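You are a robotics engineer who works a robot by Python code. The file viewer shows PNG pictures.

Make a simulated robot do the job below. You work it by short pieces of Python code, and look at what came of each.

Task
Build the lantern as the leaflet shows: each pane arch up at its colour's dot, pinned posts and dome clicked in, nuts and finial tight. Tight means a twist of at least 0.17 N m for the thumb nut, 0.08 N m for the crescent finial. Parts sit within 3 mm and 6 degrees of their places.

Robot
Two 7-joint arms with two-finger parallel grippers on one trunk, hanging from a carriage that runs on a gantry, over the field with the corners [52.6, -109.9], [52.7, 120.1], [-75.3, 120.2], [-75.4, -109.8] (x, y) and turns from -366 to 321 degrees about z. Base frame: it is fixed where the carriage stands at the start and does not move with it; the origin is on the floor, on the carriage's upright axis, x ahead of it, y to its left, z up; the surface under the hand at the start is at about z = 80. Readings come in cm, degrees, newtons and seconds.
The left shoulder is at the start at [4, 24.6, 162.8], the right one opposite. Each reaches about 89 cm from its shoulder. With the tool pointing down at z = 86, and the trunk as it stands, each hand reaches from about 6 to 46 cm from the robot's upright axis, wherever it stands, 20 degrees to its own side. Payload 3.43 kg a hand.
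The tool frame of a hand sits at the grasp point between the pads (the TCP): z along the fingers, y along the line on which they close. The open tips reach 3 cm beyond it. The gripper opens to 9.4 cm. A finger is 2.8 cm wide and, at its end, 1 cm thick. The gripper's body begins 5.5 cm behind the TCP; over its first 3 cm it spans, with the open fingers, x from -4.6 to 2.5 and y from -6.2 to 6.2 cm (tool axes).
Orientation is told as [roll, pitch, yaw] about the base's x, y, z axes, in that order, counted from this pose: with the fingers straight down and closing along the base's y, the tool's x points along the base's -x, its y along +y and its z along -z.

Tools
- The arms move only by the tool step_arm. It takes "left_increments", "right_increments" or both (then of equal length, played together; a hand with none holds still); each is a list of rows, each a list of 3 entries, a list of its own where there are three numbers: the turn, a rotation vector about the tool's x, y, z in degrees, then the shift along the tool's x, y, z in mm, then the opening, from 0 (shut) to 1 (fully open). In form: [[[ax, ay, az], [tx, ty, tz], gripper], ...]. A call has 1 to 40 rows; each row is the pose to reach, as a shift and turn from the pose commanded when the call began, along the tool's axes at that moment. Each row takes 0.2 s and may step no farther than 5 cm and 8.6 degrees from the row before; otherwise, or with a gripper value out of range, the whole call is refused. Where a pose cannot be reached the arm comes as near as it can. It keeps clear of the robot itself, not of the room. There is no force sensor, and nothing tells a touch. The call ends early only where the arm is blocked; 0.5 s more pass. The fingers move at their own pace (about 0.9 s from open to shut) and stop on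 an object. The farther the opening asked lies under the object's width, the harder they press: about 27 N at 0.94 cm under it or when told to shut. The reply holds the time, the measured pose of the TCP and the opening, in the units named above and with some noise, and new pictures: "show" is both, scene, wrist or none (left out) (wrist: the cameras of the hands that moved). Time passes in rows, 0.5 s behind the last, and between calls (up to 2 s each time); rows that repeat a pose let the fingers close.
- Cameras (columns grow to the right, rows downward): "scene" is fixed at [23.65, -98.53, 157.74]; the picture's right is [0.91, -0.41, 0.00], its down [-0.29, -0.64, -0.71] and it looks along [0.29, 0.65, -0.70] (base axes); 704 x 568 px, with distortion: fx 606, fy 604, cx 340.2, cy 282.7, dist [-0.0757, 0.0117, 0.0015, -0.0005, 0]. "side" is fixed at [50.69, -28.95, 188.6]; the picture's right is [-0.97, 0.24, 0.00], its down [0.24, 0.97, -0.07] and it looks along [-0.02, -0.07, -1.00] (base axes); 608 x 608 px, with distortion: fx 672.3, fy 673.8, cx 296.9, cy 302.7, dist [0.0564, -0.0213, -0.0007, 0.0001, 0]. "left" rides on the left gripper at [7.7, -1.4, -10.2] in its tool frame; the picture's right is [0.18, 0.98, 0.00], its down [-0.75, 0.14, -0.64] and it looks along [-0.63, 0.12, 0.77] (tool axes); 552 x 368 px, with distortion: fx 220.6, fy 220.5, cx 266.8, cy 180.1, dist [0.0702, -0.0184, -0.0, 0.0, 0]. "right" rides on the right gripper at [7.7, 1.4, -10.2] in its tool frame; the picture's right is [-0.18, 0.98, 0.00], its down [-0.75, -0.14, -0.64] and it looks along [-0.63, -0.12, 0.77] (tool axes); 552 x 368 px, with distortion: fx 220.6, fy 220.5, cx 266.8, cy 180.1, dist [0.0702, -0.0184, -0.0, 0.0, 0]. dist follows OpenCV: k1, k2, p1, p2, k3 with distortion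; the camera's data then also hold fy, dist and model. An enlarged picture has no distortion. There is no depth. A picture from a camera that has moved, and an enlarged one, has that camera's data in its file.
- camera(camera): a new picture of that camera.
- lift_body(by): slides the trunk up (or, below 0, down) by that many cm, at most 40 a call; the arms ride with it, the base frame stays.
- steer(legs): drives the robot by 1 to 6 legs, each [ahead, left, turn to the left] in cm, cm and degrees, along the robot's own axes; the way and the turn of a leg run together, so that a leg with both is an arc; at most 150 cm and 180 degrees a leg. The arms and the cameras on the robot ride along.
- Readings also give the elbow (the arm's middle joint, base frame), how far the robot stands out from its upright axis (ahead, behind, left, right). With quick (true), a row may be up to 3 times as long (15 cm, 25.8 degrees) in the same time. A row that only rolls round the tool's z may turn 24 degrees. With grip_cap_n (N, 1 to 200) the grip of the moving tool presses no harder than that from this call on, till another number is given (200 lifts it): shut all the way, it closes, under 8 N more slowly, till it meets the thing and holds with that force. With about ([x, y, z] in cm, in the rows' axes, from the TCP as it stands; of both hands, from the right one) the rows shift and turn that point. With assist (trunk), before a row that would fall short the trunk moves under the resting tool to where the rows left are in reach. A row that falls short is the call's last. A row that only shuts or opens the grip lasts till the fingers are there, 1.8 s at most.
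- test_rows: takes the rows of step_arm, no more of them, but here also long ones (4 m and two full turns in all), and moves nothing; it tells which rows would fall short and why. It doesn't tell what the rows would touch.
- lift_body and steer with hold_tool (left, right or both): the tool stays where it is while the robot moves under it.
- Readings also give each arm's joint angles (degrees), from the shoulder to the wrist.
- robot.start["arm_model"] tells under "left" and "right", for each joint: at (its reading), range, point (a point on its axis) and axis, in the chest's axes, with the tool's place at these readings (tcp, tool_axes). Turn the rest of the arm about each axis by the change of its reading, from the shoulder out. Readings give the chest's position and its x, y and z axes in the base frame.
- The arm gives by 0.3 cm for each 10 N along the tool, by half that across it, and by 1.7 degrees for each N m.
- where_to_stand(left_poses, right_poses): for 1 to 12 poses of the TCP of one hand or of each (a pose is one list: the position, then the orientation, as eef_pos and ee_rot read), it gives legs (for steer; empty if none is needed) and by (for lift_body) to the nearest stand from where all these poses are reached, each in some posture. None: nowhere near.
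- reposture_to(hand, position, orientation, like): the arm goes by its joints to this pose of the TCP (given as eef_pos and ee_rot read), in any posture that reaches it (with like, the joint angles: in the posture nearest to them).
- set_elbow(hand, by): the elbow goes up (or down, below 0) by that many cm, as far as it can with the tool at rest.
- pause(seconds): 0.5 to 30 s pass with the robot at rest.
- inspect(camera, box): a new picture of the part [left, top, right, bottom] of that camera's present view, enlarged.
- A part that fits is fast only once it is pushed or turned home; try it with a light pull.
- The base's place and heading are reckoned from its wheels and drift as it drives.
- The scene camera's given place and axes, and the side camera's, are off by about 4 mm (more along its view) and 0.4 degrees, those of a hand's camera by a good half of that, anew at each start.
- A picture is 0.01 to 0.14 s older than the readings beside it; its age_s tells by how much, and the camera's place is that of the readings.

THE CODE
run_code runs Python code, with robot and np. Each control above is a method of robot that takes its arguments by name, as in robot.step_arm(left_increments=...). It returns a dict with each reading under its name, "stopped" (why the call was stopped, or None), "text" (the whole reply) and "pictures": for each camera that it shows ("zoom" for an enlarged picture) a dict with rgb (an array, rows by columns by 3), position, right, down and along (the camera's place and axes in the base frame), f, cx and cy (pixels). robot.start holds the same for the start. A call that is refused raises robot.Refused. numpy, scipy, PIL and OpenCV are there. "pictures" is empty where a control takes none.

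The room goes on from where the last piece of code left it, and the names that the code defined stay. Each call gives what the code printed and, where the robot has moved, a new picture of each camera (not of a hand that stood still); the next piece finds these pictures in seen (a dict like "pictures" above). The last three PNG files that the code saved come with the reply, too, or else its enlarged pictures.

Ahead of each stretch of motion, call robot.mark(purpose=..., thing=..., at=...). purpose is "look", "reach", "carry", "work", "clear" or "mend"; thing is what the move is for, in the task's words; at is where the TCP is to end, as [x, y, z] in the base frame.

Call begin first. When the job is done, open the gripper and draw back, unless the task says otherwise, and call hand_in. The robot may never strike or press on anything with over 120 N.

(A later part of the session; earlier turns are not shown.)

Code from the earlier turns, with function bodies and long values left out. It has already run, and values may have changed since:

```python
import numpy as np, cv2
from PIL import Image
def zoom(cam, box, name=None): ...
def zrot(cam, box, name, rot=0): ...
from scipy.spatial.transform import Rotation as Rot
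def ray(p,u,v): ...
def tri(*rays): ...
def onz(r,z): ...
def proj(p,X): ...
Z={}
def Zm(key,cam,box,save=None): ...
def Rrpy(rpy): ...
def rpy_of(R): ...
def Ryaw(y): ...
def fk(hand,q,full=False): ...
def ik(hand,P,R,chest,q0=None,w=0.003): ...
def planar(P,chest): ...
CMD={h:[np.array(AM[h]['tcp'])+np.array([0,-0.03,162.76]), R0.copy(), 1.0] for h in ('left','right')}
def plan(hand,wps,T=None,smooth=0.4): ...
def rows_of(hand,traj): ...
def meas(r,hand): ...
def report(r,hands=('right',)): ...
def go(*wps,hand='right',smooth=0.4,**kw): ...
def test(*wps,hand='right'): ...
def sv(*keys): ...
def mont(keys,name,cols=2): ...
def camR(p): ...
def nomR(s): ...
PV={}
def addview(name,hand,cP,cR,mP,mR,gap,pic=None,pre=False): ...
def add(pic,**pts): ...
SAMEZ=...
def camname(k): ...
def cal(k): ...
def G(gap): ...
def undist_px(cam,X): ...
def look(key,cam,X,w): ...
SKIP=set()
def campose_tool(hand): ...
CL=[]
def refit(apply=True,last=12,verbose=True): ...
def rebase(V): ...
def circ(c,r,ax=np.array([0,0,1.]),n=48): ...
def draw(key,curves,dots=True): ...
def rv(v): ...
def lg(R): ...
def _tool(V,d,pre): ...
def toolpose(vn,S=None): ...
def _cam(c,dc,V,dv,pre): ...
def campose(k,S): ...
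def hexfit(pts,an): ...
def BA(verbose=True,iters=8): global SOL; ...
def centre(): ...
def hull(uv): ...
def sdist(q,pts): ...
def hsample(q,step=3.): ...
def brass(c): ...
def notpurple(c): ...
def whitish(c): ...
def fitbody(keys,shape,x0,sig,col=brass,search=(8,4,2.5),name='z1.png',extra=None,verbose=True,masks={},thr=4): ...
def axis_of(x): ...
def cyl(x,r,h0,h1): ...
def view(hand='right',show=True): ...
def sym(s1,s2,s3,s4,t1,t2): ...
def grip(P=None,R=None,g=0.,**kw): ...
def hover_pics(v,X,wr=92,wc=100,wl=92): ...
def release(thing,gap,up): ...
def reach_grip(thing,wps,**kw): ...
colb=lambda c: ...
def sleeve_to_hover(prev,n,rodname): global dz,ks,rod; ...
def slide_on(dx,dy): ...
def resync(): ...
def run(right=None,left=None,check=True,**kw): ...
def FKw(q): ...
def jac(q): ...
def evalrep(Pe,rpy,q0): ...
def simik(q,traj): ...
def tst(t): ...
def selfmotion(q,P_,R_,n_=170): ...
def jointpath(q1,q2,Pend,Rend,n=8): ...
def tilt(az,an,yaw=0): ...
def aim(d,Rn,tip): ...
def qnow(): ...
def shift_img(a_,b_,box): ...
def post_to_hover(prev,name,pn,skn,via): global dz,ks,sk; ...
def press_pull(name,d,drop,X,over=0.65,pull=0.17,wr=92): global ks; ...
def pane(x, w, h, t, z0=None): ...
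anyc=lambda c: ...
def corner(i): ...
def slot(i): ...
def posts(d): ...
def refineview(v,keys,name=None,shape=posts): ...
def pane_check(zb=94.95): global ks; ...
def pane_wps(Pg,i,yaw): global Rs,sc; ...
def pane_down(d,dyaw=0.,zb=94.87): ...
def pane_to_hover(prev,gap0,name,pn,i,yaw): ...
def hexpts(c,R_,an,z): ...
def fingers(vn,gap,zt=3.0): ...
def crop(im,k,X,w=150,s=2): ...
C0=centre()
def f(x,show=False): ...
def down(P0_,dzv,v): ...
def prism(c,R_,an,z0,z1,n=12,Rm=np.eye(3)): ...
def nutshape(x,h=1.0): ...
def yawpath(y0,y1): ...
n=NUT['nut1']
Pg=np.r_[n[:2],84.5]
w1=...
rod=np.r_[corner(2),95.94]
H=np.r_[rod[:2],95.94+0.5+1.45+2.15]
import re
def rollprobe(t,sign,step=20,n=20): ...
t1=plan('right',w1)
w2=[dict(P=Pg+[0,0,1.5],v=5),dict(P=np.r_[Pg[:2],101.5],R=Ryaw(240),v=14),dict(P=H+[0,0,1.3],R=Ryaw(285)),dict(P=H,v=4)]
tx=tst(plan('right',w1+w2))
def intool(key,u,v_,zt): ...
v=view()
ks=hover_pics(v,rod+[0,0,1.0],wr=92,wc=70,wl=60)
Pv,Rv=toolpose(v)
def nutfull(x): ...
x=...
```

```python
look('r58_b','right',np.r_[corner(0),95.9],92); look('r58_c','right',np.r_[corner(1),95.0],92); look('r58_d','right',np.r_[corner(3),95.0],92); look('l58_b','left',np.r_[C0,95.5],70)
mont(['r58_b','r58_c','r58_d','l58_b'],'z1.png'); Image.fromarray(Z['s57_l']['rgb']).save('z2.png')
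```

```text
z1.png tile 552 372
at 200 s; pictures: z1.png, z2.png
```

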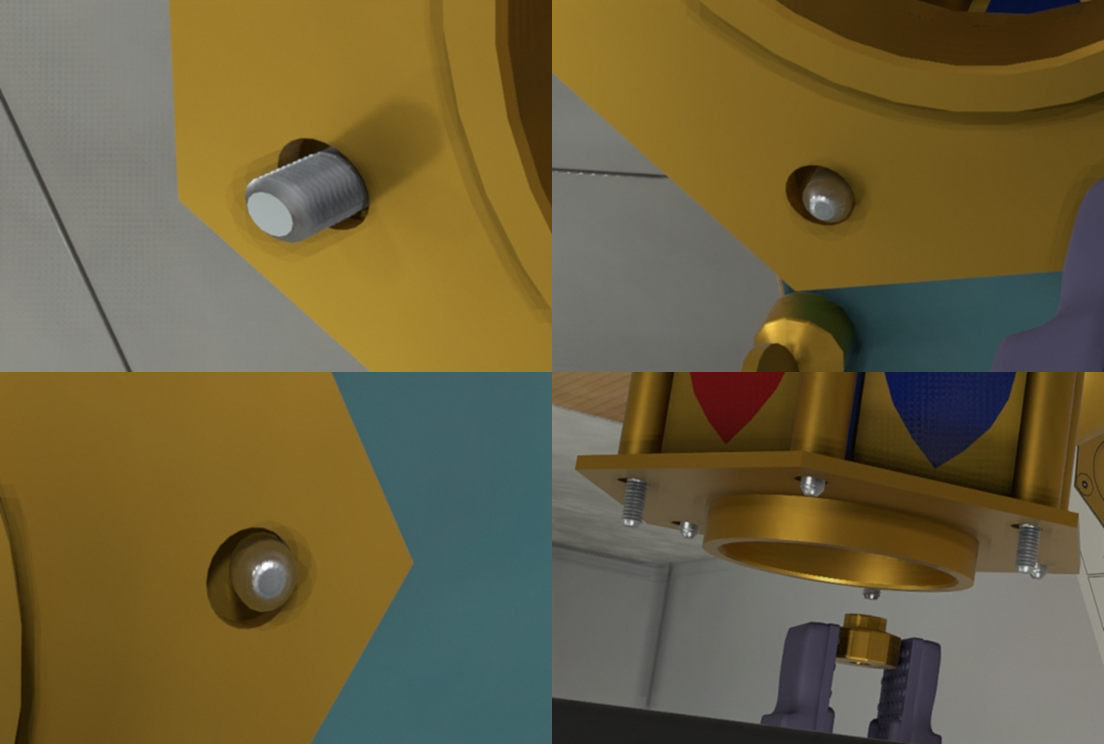

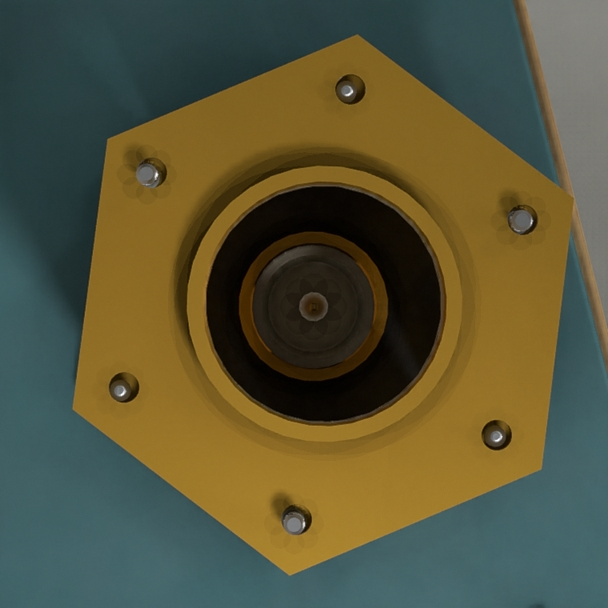

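```python
add('r58_b',rodA=(270,214)); add('r58_c',pinS=(274,208)); add('r58_d',pinE=(269,207))
add('l58_b',rodA=(79,153),rodB=(319,226),rodC=(474,199),pinS=(136,165),pinW=(259,123),pinE=(485,205))
add('s57_l',rodA=(522,220),rodB=(146,175),rodC=(294,523),pinS=(346,90),pinE=(120,391),pinW=(496,436))
add('c57_a',rodA=(140,312),rodB=(528,299),rodC=(331,100),pinS=(337,405),pinE=(517,183),pinW=(147,195))
add('r57_a',nut1x=(277,192))
SAMEZ.append(['pinS','pinE','pinW'])
SOL['v'].pop('r55',None)
BA(); print({k:SOL['p'][k] for k in ('rodA','rodB','rodC','pinS','pinE','pinW')}); C0=centre(); rod=SOL['p']['rodB']
Pv,Rv=toolpose('r58'); print('true-cmd',Pv-CMD['right'][0])
x=fitbody(ks,nutfull,[*(Pv+Rv@[-.07,0.03,2.05]),289,0,0],[.1,.1,.1,3,.5,.5],col=colb,extra=[circ(rod,0.2,n=12),circ(rod-[0,0,1],0.3,n=12)]); print(rod-x[:3], Rv.T@(x[:3]-Pv))
top=tri(ray(cal('r58_a'),269,265),ray(cal('c58_a'),326,195),ray(cal('l58_b'),308,291)); print(top)
colc=onz(ray(cal('s57_l'),324.5,303.5),95.95); print('collar centre',colc)
cv=[circ(colc,3.9,n=90),circ(colc-[0,0,1.2],3.9,n=90)]
mont([draw('l58_b',cv),draw('c57_a',cv)],'z2.png')
```

```text
chi2 134.1 obs 308
{'scene': array([ 0.24, -0.  , -0.22, -0.31,  0.18, -0.33]), 'side': array([-0.04, -0.04,  0.05, -0.01, -0.32,  0.01]), 'right': array([ 0.17,  0.09,  0.01, -0.2 , -0.11,  0.14]), 'left': array([-0.12, -0.34,  0.01, -0.21, -0.26,  0.02])} [ 0.14   0.003 -0.102]
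{'l1': array([-0.01,  0.  ,  0.03, -0.05, -0.01, -0.01]), 'r4': array([-0.02, -0.04, -0.05, -0.  , -0.  , -0.01]), 'r58': array([-0.02,  0.04,  0.03, -0.01, -0.  , -0.02]), 'r6': array([-0.  , -0.02, -0.06,  0.01, -0.02, -0.02]), 'r13': array([ 0.06,  0.01,  0.04, -0.01,  0.02,  0.01]), 'r1': array([ 0.01,  0.06, -0.  ,  0.04, -0.01,  0.01]), 'r2': array([-0.02, -0.03, -0.03, -0.02,  0.02,  0.02]), 'r5': array([-0.01, -0.01, -0.01,  0.  , -0.  ,  0.  ])}
[(np.complex128(49.015780302866325-28.579122894268313j), np.float64(6.180264817903943), np.float64(-170.87120567455855)), (np.complex128(65.67952866302018-54.60239509685023j), np.float64(6.20000461080461), np.float64(90.11862039556958))]
big [('rodA', 'l2_base', array([-0.5,  2.6])), ('rodA', 'l1_base', array([-1.2,  2.7])), ('s3', 'c6_a', array([-0.3, -3.5]))]
{'rodA': array([ 42.913, -29.563,  95.947]), 'rodB': array([ 52.917, -33.37 ,  95.949]), 'rodC': array([ 51.22 , -22.806,  95.945]), 'pinS': array([ 46.844, -34.366,  95.124]), 'pinE': array([ 55.125, -27.586,  95.127]), 'pinW': array([ 45.061, -23.804,  95.128])}
true-cmd [-0.041 -0.009  0.092]
fit [ 52.914 -33.561  98.031 289.932   4.821  -0.18 ] delta [-0.014 -0.112 -0.051  0.932  4.821 -0.18 ] inl {'r58_a': 118, 'l58_a': 39, 'c58_a': 44}
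[ 0.003  0.191 -2.083] [-0.175 -0.012  2.101]
(array([ 52.934, -33.5  ,  98.072]), [0.022182319288834202, 0.020005135595193214, 0.011855676370431575])
collar centre [ 48.902 -28.605  95.95 ]
z2.png tile 704 570
at 200 s; pictures: z1.png, z2.png
```

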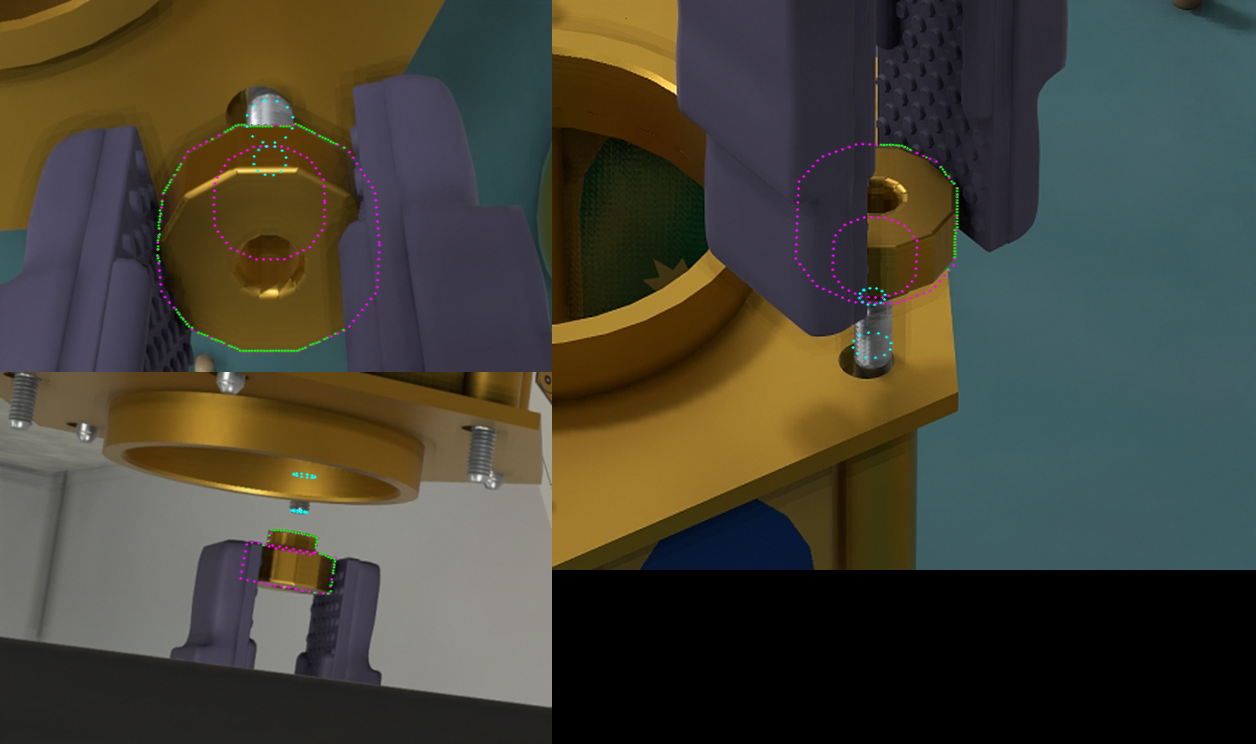

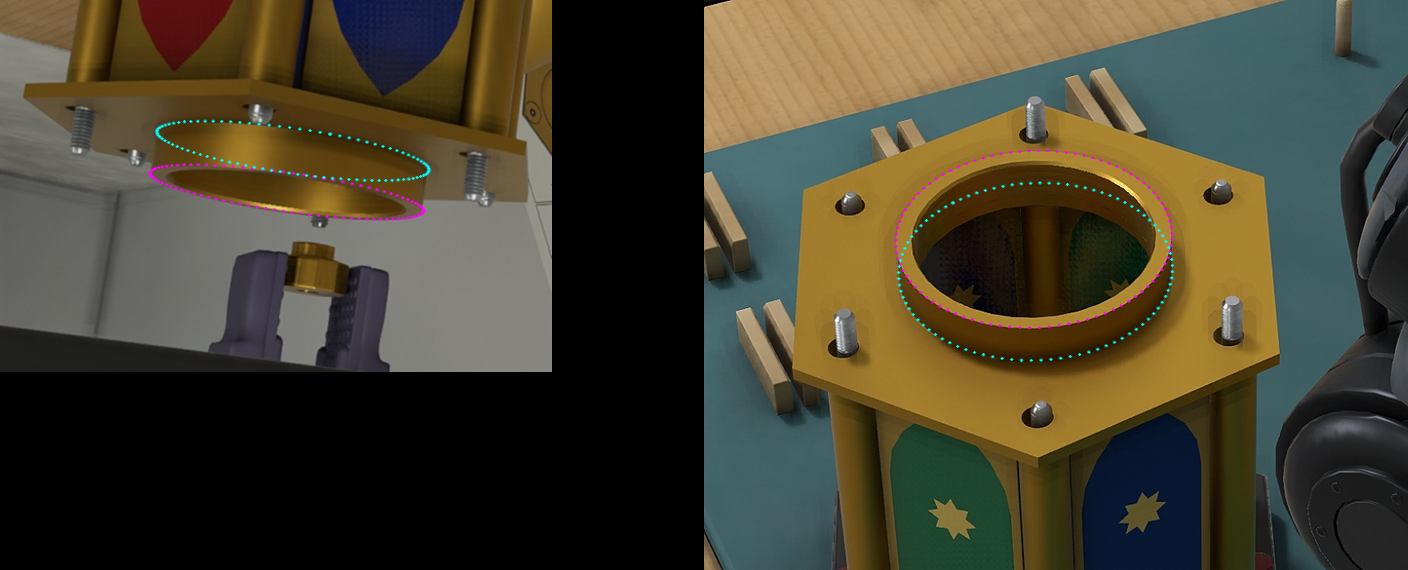

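```python
P=CMD['right'][0]+[-0.015,0.125,0]
r=go(dict(P=P+[0,0,-0.2],t=0.3),down(P,1.1,1.5)); v=view(); SKIP.add(CL[-1][0]); ks=hover_pics(v,rod+[0,0,0.5],wr=92,wc=70,wl=60)
def nut_seen(ks,z0,yaw,name='z1.png',rodp=None,sigxy=.1):
    rodp=rod if rodp is None else rodp
    return fitbody(ks,nutfull,[*rodp[:2],z0,yaw,0,0],[sigxy,sigxy,.2,3,.3,.3],col=colb,name=name)
x=nut_seen(ks,97.1,290)
print(shift_img('l58_a',ks[1],(170,175,400,330)))
```

```text
t=202.1 right pos [ 52.85 -33.22  99.02] rot [0.1, 0.0, -75.2] gap 2.25 | meas-cmd [-0.05  0.04  0.08] [ 0.03 -0.1  -0.2 ] | q [69.9, 39.0, -122.0, 112.8, -52.5, -30.8, -126.7] chest [23.93, -14.02, 152.21] stopped None
r59 read-cmd [-0.03  0.02  0.02] [ 0.03 -0.12 -0.31]
fit [ 52.952 -33.362  96.923 291.917   0.003   3.231] delta [ 0.035  0.008 -0.177  1.917  0.003  3.231] inl {'r59_a': 72, 'l59_a': 28, 'c59_a': 44}
[  9.63 -44.  ]
at 202 s; pictures: scene, right, side, z1.png
```

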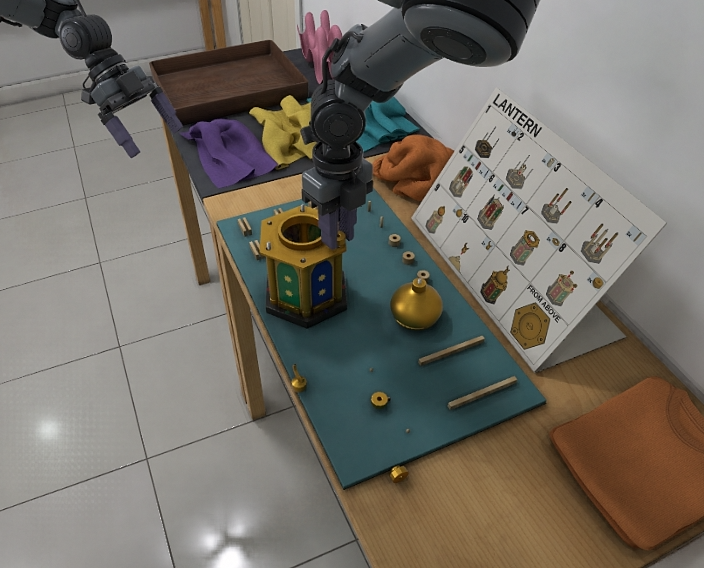

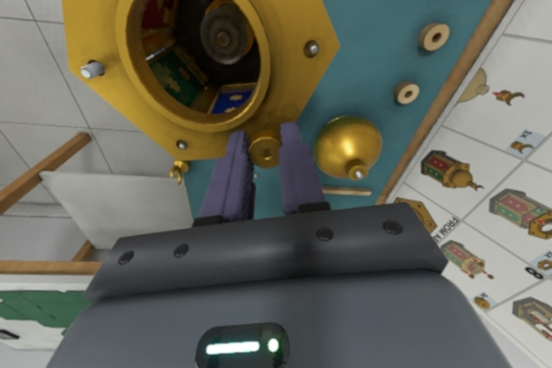

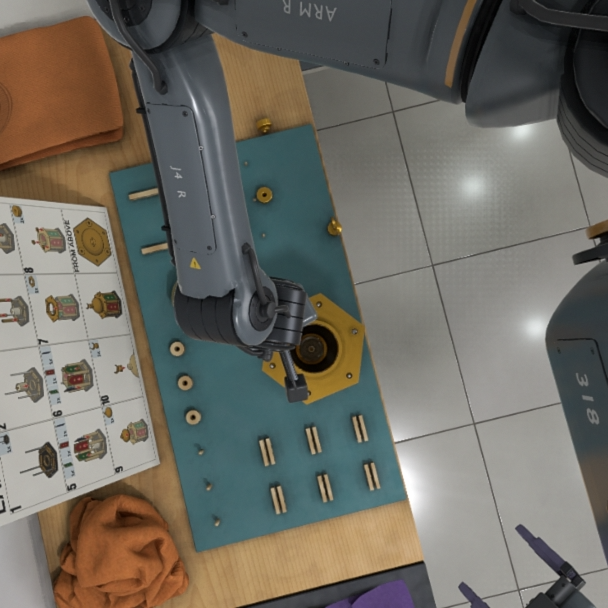

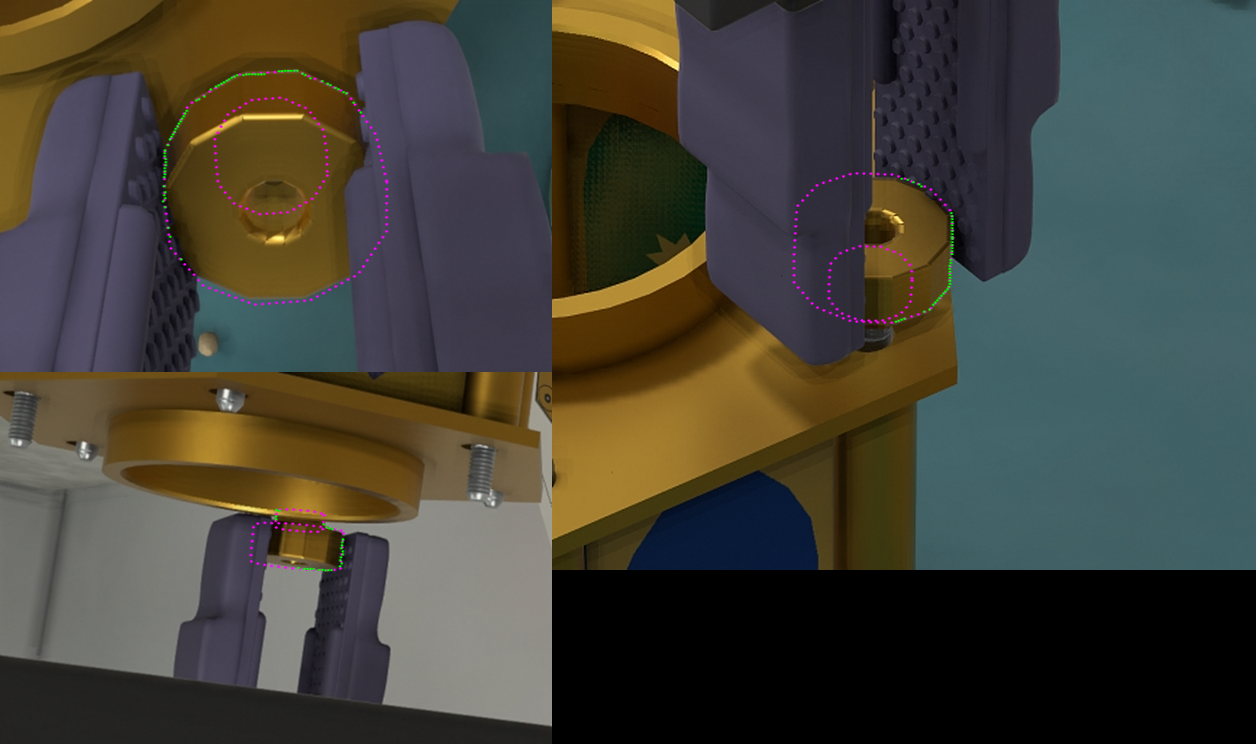

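```python
robot.mark(purpose='work',thing='thumb nut 1',at=np.r_[rod[:2],99.0].round(2).tolist())
P,R,_=CMD['right']; Pa=np.r_[rod[:2]+[0.03,0.01],P[2]+0.02]
r=run(right=[(P,R,G(3.5)),(Pa,R,G(3.5))]); v=view(); ks=hover_pics(v,rod+[0,0,0.5],wr=92,wc=70,wl=60)
x=nut_seen(ks,96.7,290)
```

```text
t=203.3 right pos [ 52.83 -33.4   99.01] rot [0.1, 0.0, -75.2] gap 3.54 | meas-cmd [-0.12 -0.04  0.05] [ 0.03 -0.1  -0.2 ] | q [69.9, 39.2, -122.0, 112.8, -52.4, -30.7, -127.0] chest [23.93, -14.03, 152.21] stopped None
r60 read-cmd [-0.05 -0.02  0.02] [ 0.01 -0.1  -0.28]
fit [ 52.908 -33.39   96.658 289.986   0.522  -0.048] delta [-0.009 -0.02  -0.042 -0.014  0.522 -0.048] inl {'r60_a': 166, 'l60_a': 55, 'c60_a': 97}
at 203 s; pictures: scene, right, side, z1.png
```

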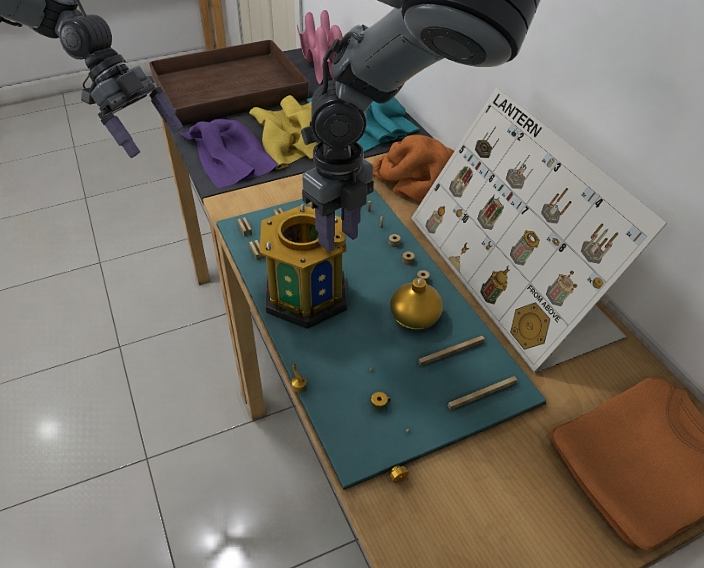

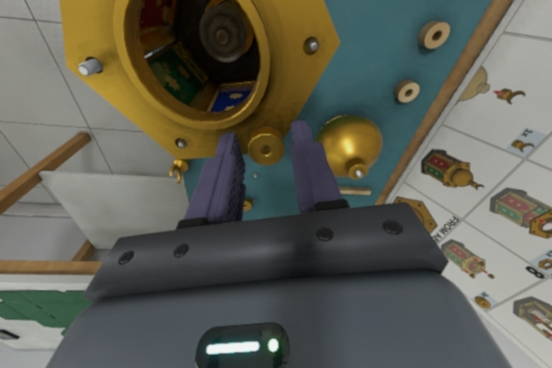

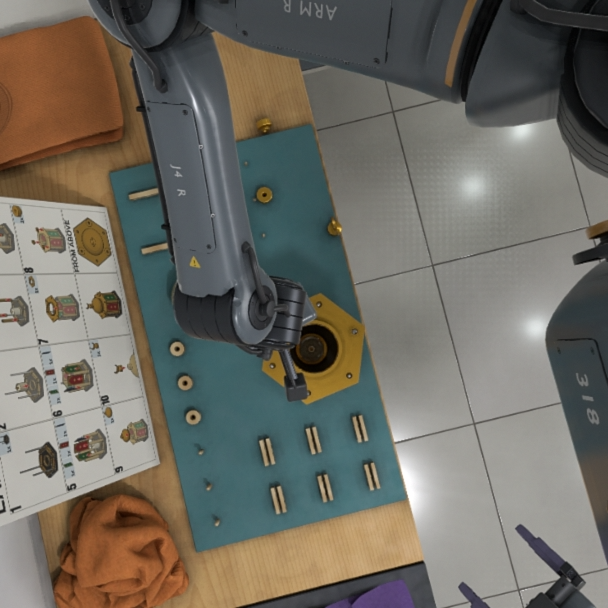

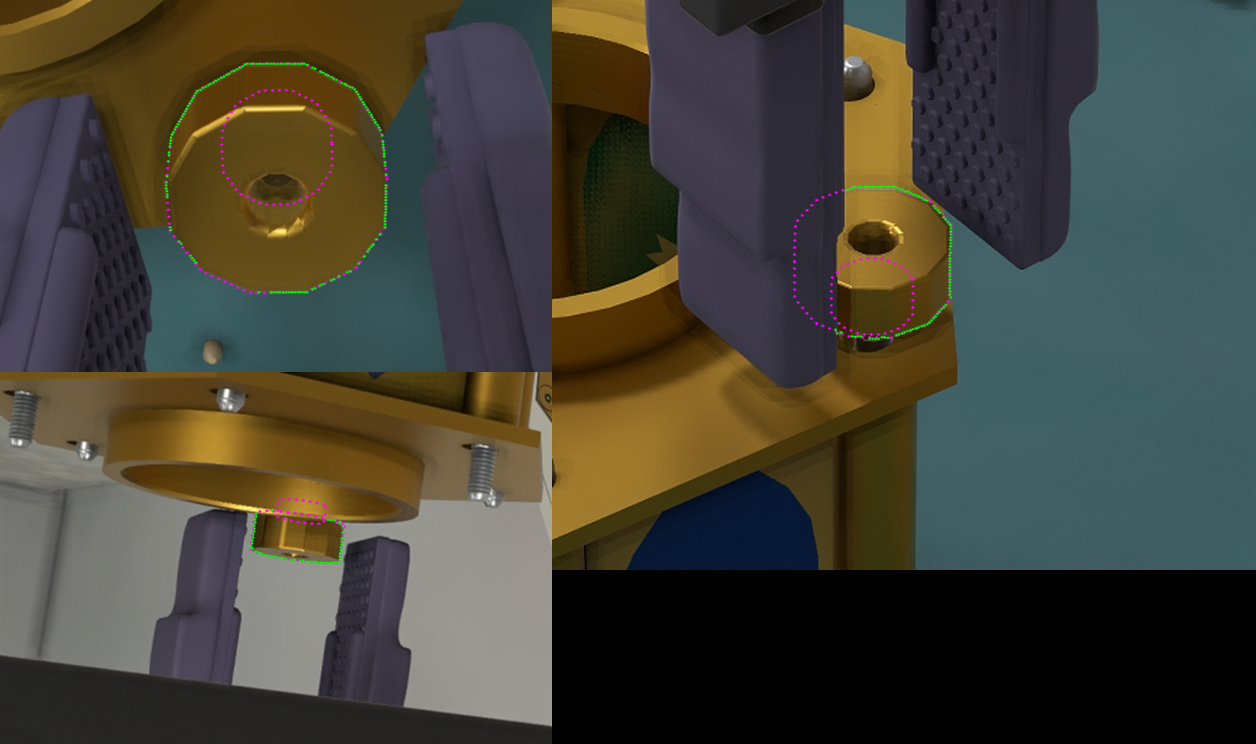

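```python
Pv,Rv=toolpose(v); print('nut in tool',Rv.T@(x[:3]-Pv),intool(ks[0],276.5,205,Pv[2]-x[2]))
def rolls(P0_,P1_,R,ang,g,step=23.):
    s=np.sign(ang); A=abs(ang); a_=[8.]; n=int(np.ceil((A-16)/step)); a_+=list(8+(A-16)*np.arange(1,n+1)/n)+[A]
    return [(P1_,rv([0,0,-s*x_])@R,g) for x_ in a_]
def stroke(ang=300,push=0.1,cap=12,back=True,zback=None,gap=3.5):
    P,R,g=CMD['right']; P1=P-[0,0,push]
    t=[(P,R,0.)]+rolls(P,P1,R,ang,0.); R1=t[-1][1]
    if back:
        t+=[(P1,R1,G(gap))]; P2=P.copy() if zback is None else np.r_[P[:2],zback]
        t+=rolls(P1,P2,R1,-(ang if back is True else back),G(gap))
    return run(right=t,grip_cap_n=cap)
P,R,g=CMD['right']; P=P+[0,0,0.08]
t=[(P,R,g),(P,R,0.)]+rolls(P,P-[0,0,0.1],R,300,0.)
r=run(right=t,grip_cap_n=12); v=view(); SKIP.add(CL[-1][0]); ks=hover_pics(v,rod+[0,0,0.5],wr=92,wc=70,wl=60)
x=nut_seen(ks,96.58,290); Pv,Rv=toolpose(v); print('nut in tool',Rv.T@(x[:3]-Pv))
print('base',shift_img('c60_a',ks[2],(100,400,420,570)))
```

```text
nut in tool [-0.013 -0.022  2.309] [-0.012 -0.021  2.309]
Traceback (most recent call last):
  File "code95", line 15, in <module>
    r=run(right=t,grip_cap_n=12); v=view(); SKIP.add(CL[-1][0]); ks=hover_pics(v,rod+[0,0,0.5],wr=92,wc=70,wl=60)
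  File "code39", line 16, in run
    if 'fall short' in tx: raise RuntimeError('not run: '+tx)
                           ^^^^^^^^^^^^^^^^^^^^^^^^^^^^^^^^^^
RuntimeError: not run: right hand would fall short: row 11, 12, 13, 14, 15, 16, 17 (row 11: joint 3, 7 at its end (1 is at the shoulder); short by 0.2 cm and 119.0 degrees; another posture of the arm reaches the last pose; with assist the robot looks for a place from which the rows are in reach)
at 203 s; pictures: scene, side
```

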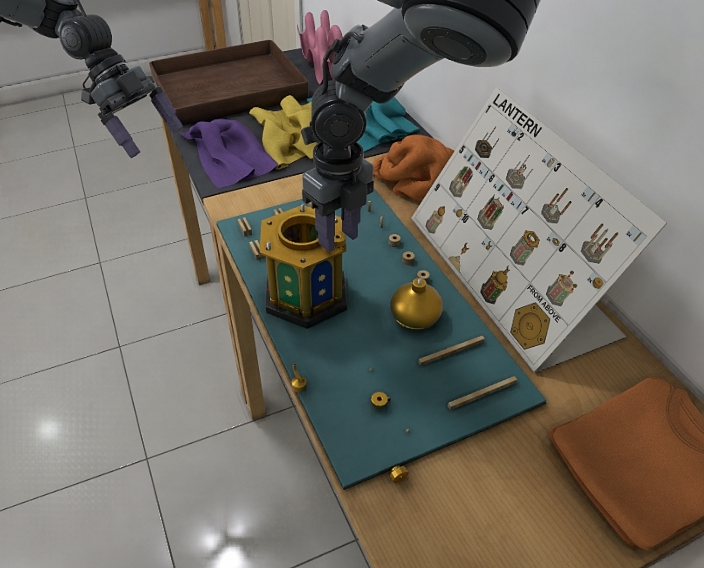

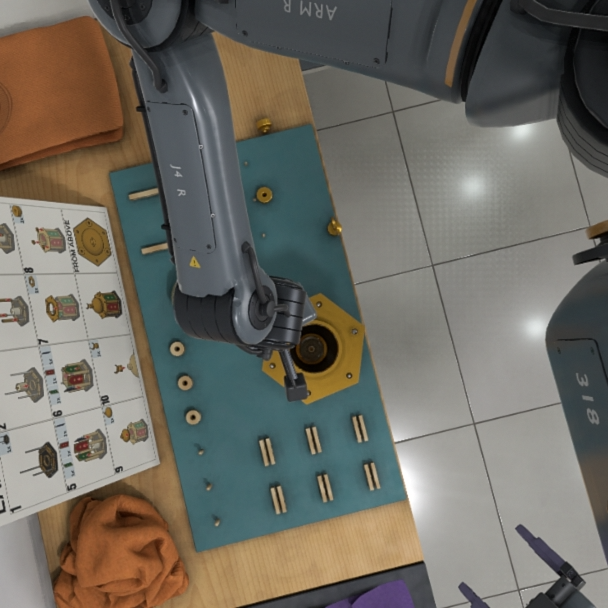

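```python
def rows_of(hand,traj):
    P,R,_=CMD[hand]; out=[]; prev=np.zeros(3)
    for p,r_,g in traj:
        w=Rot.from_matrix(R.T@r_).as_rotvec(degrees=True); a_=np.linalg.norm(w)
        ax=w/a_ if a_>1e-3 else (prev/np.linalg.norm(prev) if np.linalg.norm(prev)>1e-3 else np.array([0,0,1.]))
        w=min((w+360*k*ax for k in (-2,-1,0,1,2)),key=lambda c:np.linalg.norm(c-prev)); prev=w
        out.append([w.round(4).tolist(),((R.T@(p-P))*10).round(4).tolist(),round(float(g),4)])
    return out
P,R,g=CMD['right']; P=P+[0,0,0.08]
t=[(P,R,g),(P,R,0.)]+rolls(P,P-[0,0,0.1],R,275,0.)
r=run(right=t,grip_cap_n=12); v=view(); SKIP.add(CL[-1][0]); ks=hover_pics(v,rod+[0,0,0.5],wr=92,wc=70,wl=60)
x=nut_seen(ks,96.58,285); Pv,Rv=toolpose(v); print('nut in tool',Rv.T@(x[:3]-Pv))
print('base',shift_img('c60_a',ks[2],(100,400,420,570)))
```

```text
t=207.8 right pos [ 52.66 -33.46  98.83] rot [0.2, 0.5, 10.4] gap 2.26 | meas-cmd [-0.29 -0.1  -0.11] [0.11 0.53 0.4 ] | q [38.9, 45.4, -81.0, 110.4, -72.2, -41.5, 135.0] chest [23.97, -13.97, 152.42] stopped None
r61 read-cmd [-0.28 -0.13  0.01] [0.06 0.54 0.38]
fit [ 52.99  -33.391  96.606 287.523  -1.974   2.66 ] delta [ 0.073 -0.021  0.026  2.523 -1.974  2.66 ] inl {'r61_a': 129, 'l61_a': 6, 'c61_a': 25}
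nut in tool [-0.358  0.029  2.343]
base [ 0.6  -0.29]
at 208 s; pictures: scene, right, side, z1.png
```

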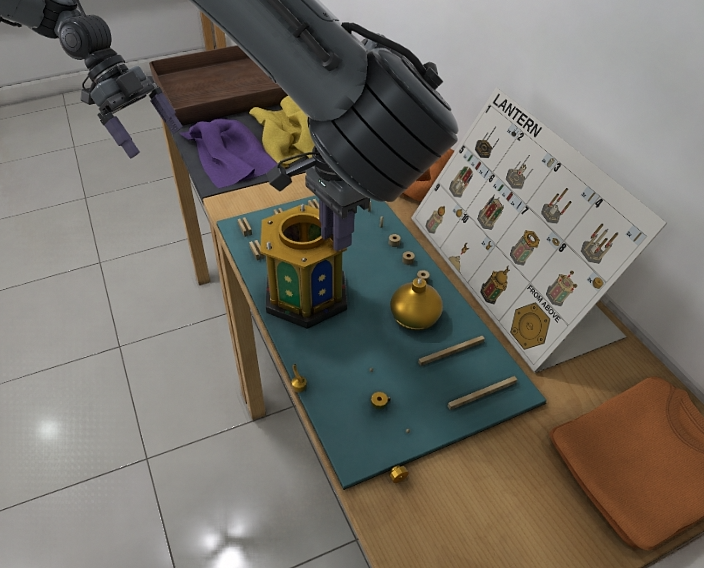

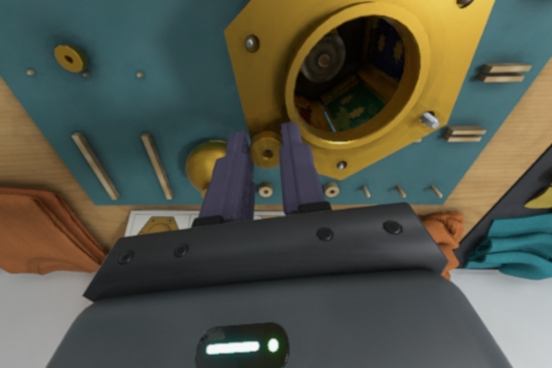

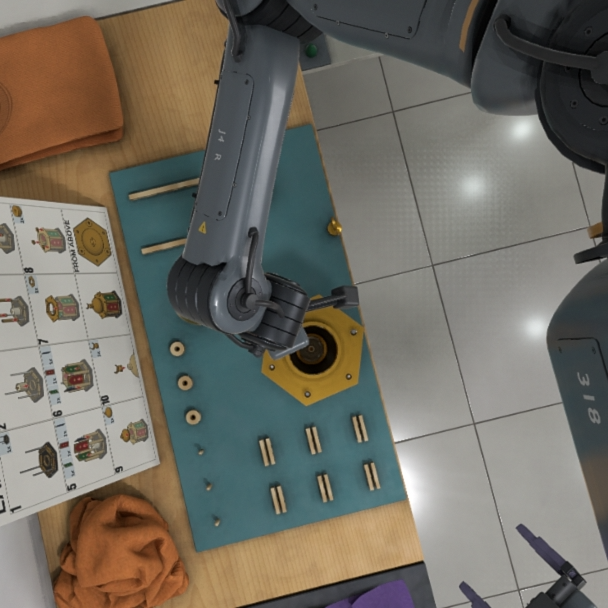

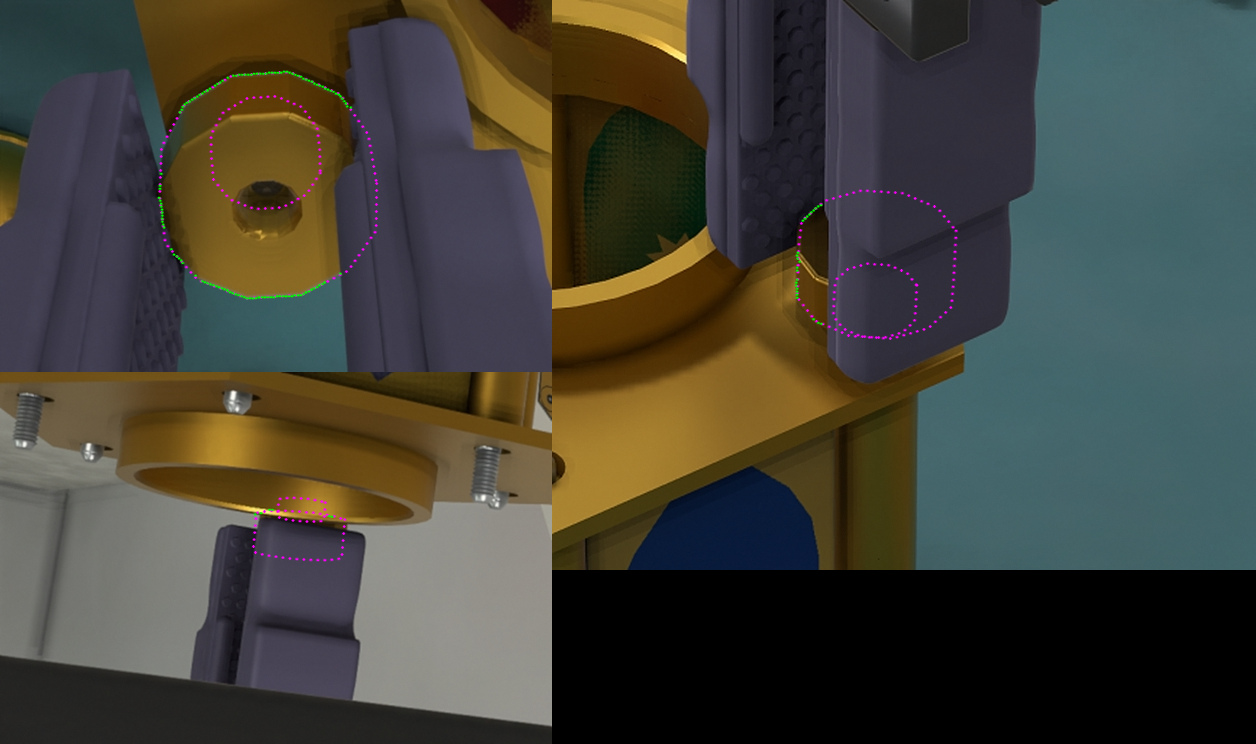

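```python
print('hole in tool',intool(ks[0],268,209,2.35),intool(ks[0],268,209,2.45))
def pinview(v,show=True):
    keys=[]
    for nm in ('rodA','rodC','rodB','pinS','pinE','pinW'):
        X=SOL['p'][nm]; (u,v_),sh=undist_px('right',X); q_=camR(robot.camera(camera='right')['pictures']['right']).T@(X-toolpose(v)[0])
        if 10<u<540 and 8<v_<200 and not(195<u<335 and v_>115): look(v+'_'+nm,'right',X,70); keys.append(v+'_'+nm)
    if show: mont([draw(k,[circ(SOL['p'][k.split('_')[1]],0.2,n=12)]) for k in keys],'z1.png'); print(keys)
    return keys
keys=pinview(v); look('c61_b','scene',np.r_[C0,97],125); Image.fromarray(draw('c61_b',fingers(v,2.3)+[circ(colc,3.9)])).save('z2.png')
```

```text
hole in tool [-0.303  0.029  2.35 ] [-0.368  0.017  2.45 ]
z1.png tile 552 372
['r61_rodC', 'r61_pinS', 'r61_pinE']
at 208 s; pictures: z1.png, z2.png
```

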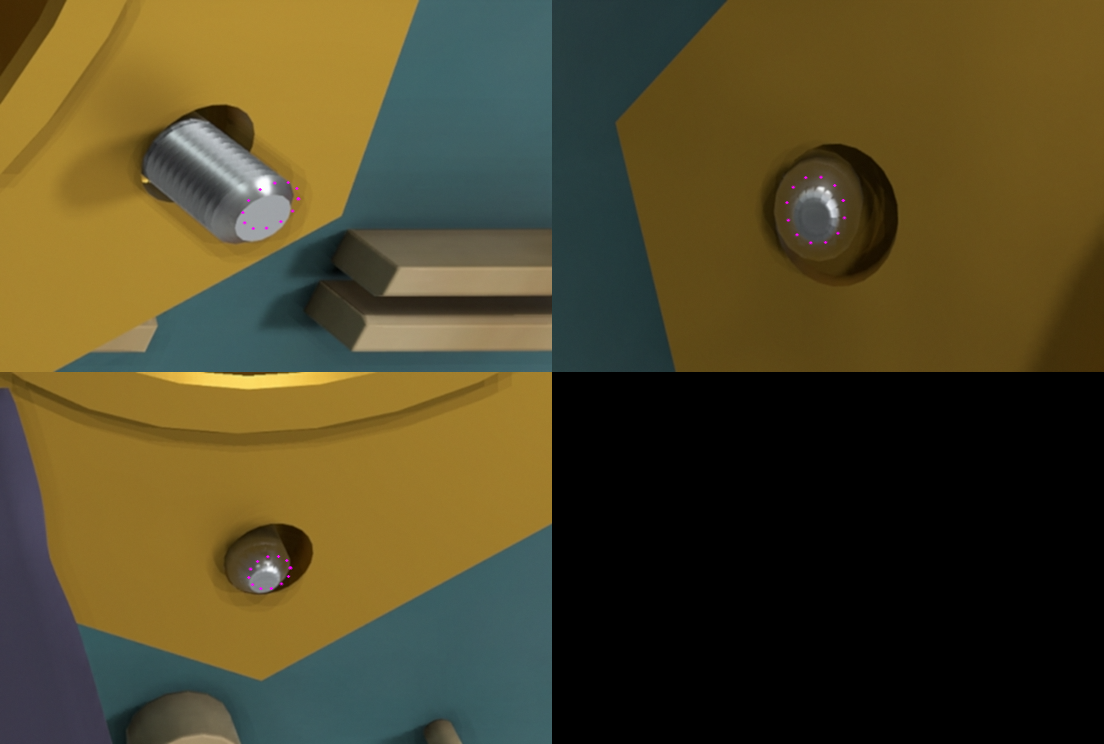

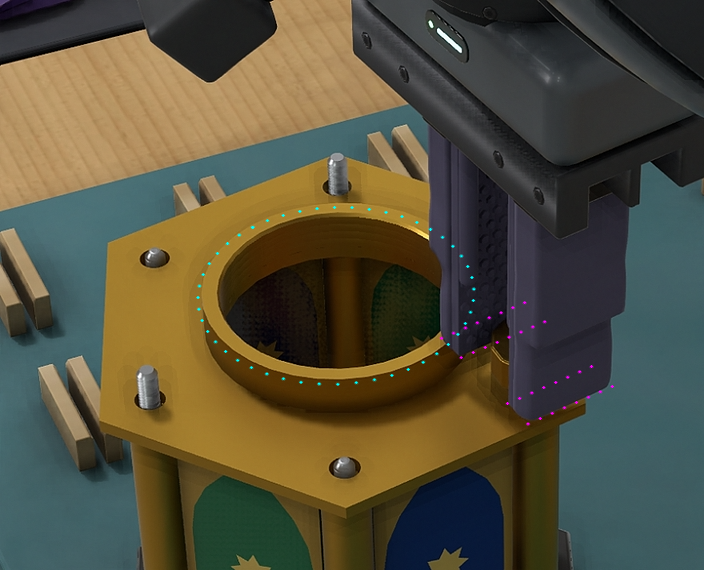

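```python
q=qnow(); print('null',np.linalg.svd(jac(q))[2][-1].round(2))
P,R,g=CMD['right']
t=rolls(P,P,R,-300,G(3.5)); print(simik(q,t)[[4,9,-1]].round(0))
r=run(right=[(P,R,G(3.5))]); v=view(); ks=hover_pics(v,rod+[0,0,0.5],wr=92,wc=70,wl=60)
x=nut_seen(ks,96.58,285); Pv,Rv=toolpose(v); print('nut in tool',Rv.T@(x[:3]-Pv))
```

```text
null [ 0.55  0.04 -0.72  0.04  0.32  0.21  0.18]
[[  49.   45.  -94.  111.  -66.  -38.   43.]
 [  61.   43. -110.  112.  -59.  -34.  -61.]
 [  72.   38. -125.  113.  -50.  -30. -151.]]
t=208.6 right pos [ 53.04 -33.5   99.03] rot [0.0, 0.1, 9.7] gap 3.46 | meas-cmd [ 0.09 -0.14  0.09] [-0.02  0.1  -0.3 ] | q [38.9, 45.3, -80.9, 110.2, -72.1, -41.8, 135.6] chest [24.01, -13.99, 152.33] stopped None
r62 read-cmd [ 0.06 -0.17  0.07] [-0.    0.14 -0.34]
fit [ 52.916 -33.339  96.537 287.479  -0.758   1.919] delta [-0.     0.032 -0.043  2.479 -0.758  1.919] inl {'r62_a': 183, 'l62_a': 21, 'c62_a': 20}
nut in tool [0.034 0.113 2.439]
at 209 s; pictures: scene, right, side, z1.png
```

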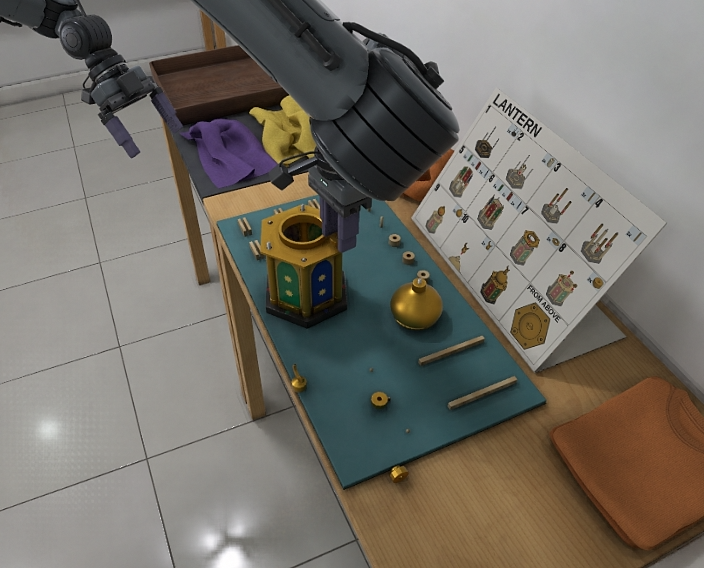

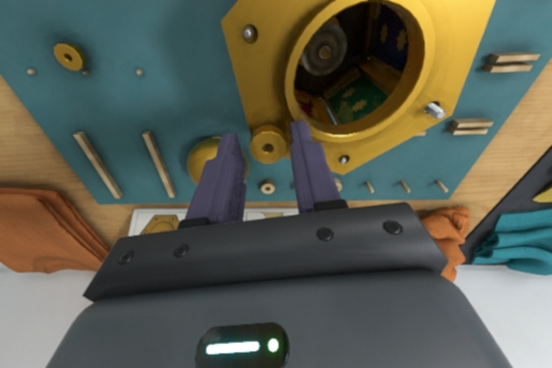

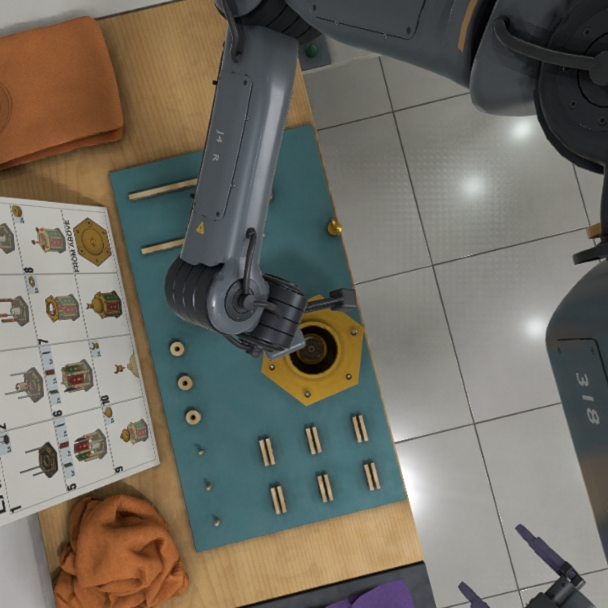

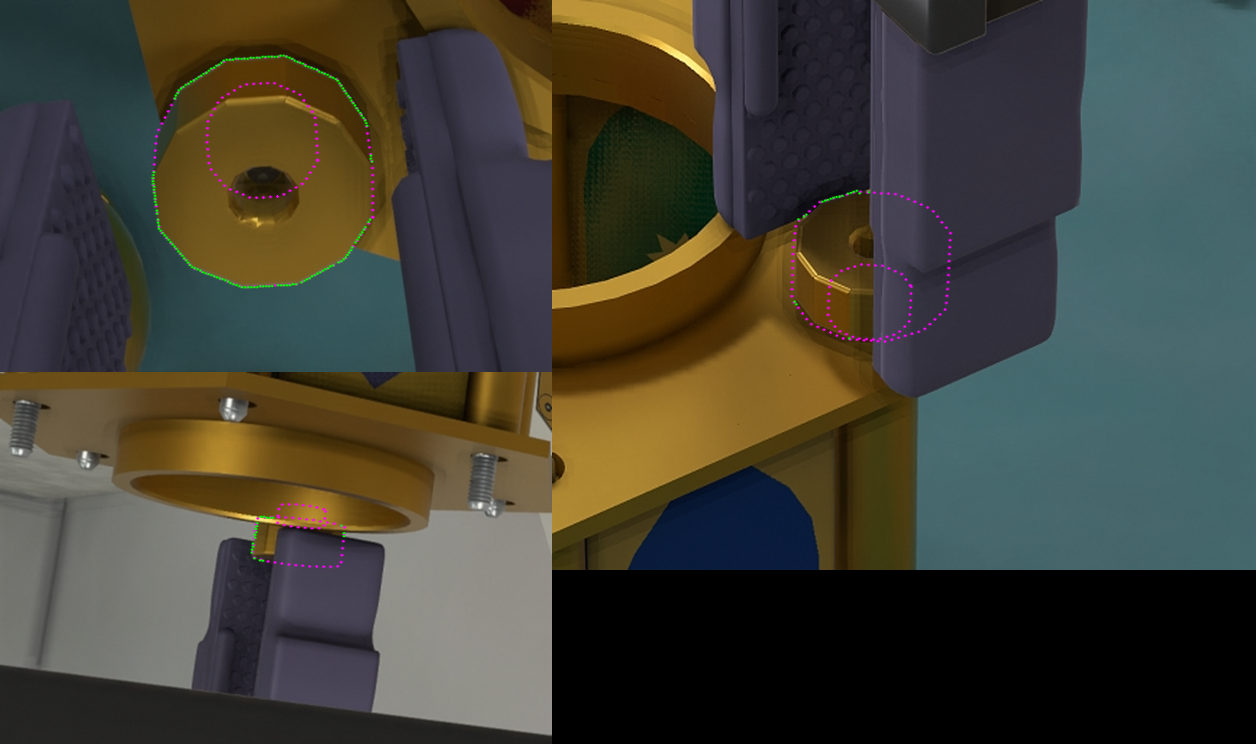

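```python
def yawof(R): return rpy_of(R)[2]
def roll_rows(P,R,ang,g,step=23.5):
    s=np.sign(ang); A=abs(ang); n=int(np.ceil(A/step))
    return [(P,rv([0,0,-s*A*(i+1)/n])@R,g) for i in range(n)]
def spin_back(P,R,ang,zup,g0,g1):
    # rise while the roll begins, then roll back
    P1=np.r_[P[:2],zup]; t=[(np.r_[P[:2],(P[2]+2*zup)/3],R,g0),(P1,rv([0,0,8])@R,g0)]
    t+=roll_rows(P1,t[-1][1],-(ang-16),g1); t+=[(P1,rv([0,0,8])@t[-1][1],g1)]; return t
def spin_fwd(P,R,ang,zdn,g):
    P1=np.r_[P[:2],zdn]; t=[(np.r_[P[:2],(P[2]+2*zdn)/3],R,g),(P1,R,g),(P1,rv([0,0,-10])@R,g)]
    t+=roll_rows(P1,t[-1][1],ang-20,g); t+=[(P1,rv([0,0,-10])@t[-1][1],g)]; return t
P,R,g=CMD['right']; P=P+[-0.02,0.05,0]
t=spin_back(P,R,295,99.9,g,G(1.0))
r=run(right=t); v=view(); ks=hover_pics(v,rod+[0,0,0.5],wr=92,wc=70,wl=60)
x=nut_seen(ks[1:],96.55,287.5,sigxy=.02)
```

```text
t=212.0 right pos [ 52.84 -33.33  99.99] rot [0.0, -0.1, -55.1] gap 0.95 | meas-cmd [-0.09 -0.02  0.09] [-0.08 -0.06 -0.1 ] | q [70.6, 39.6, -121.5, 114.2, -53.8, -30.7, -146.1] chest [23.97, -14.1, 152.43] stopped None
r63 read-cmd [-0.04 -0.04  0.08] [-0.02 -0.06 -0.09]
fit [ 52.94  -33.382  96.594 289.306   0.31   -0.014] delta [ 0.023 -0.011  0.044  1.806  0.31  -0.014] inl {'l63_a': 44, 'c63_a': 82}
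at 212 s; pictures: scene, right, side, z1.png
```

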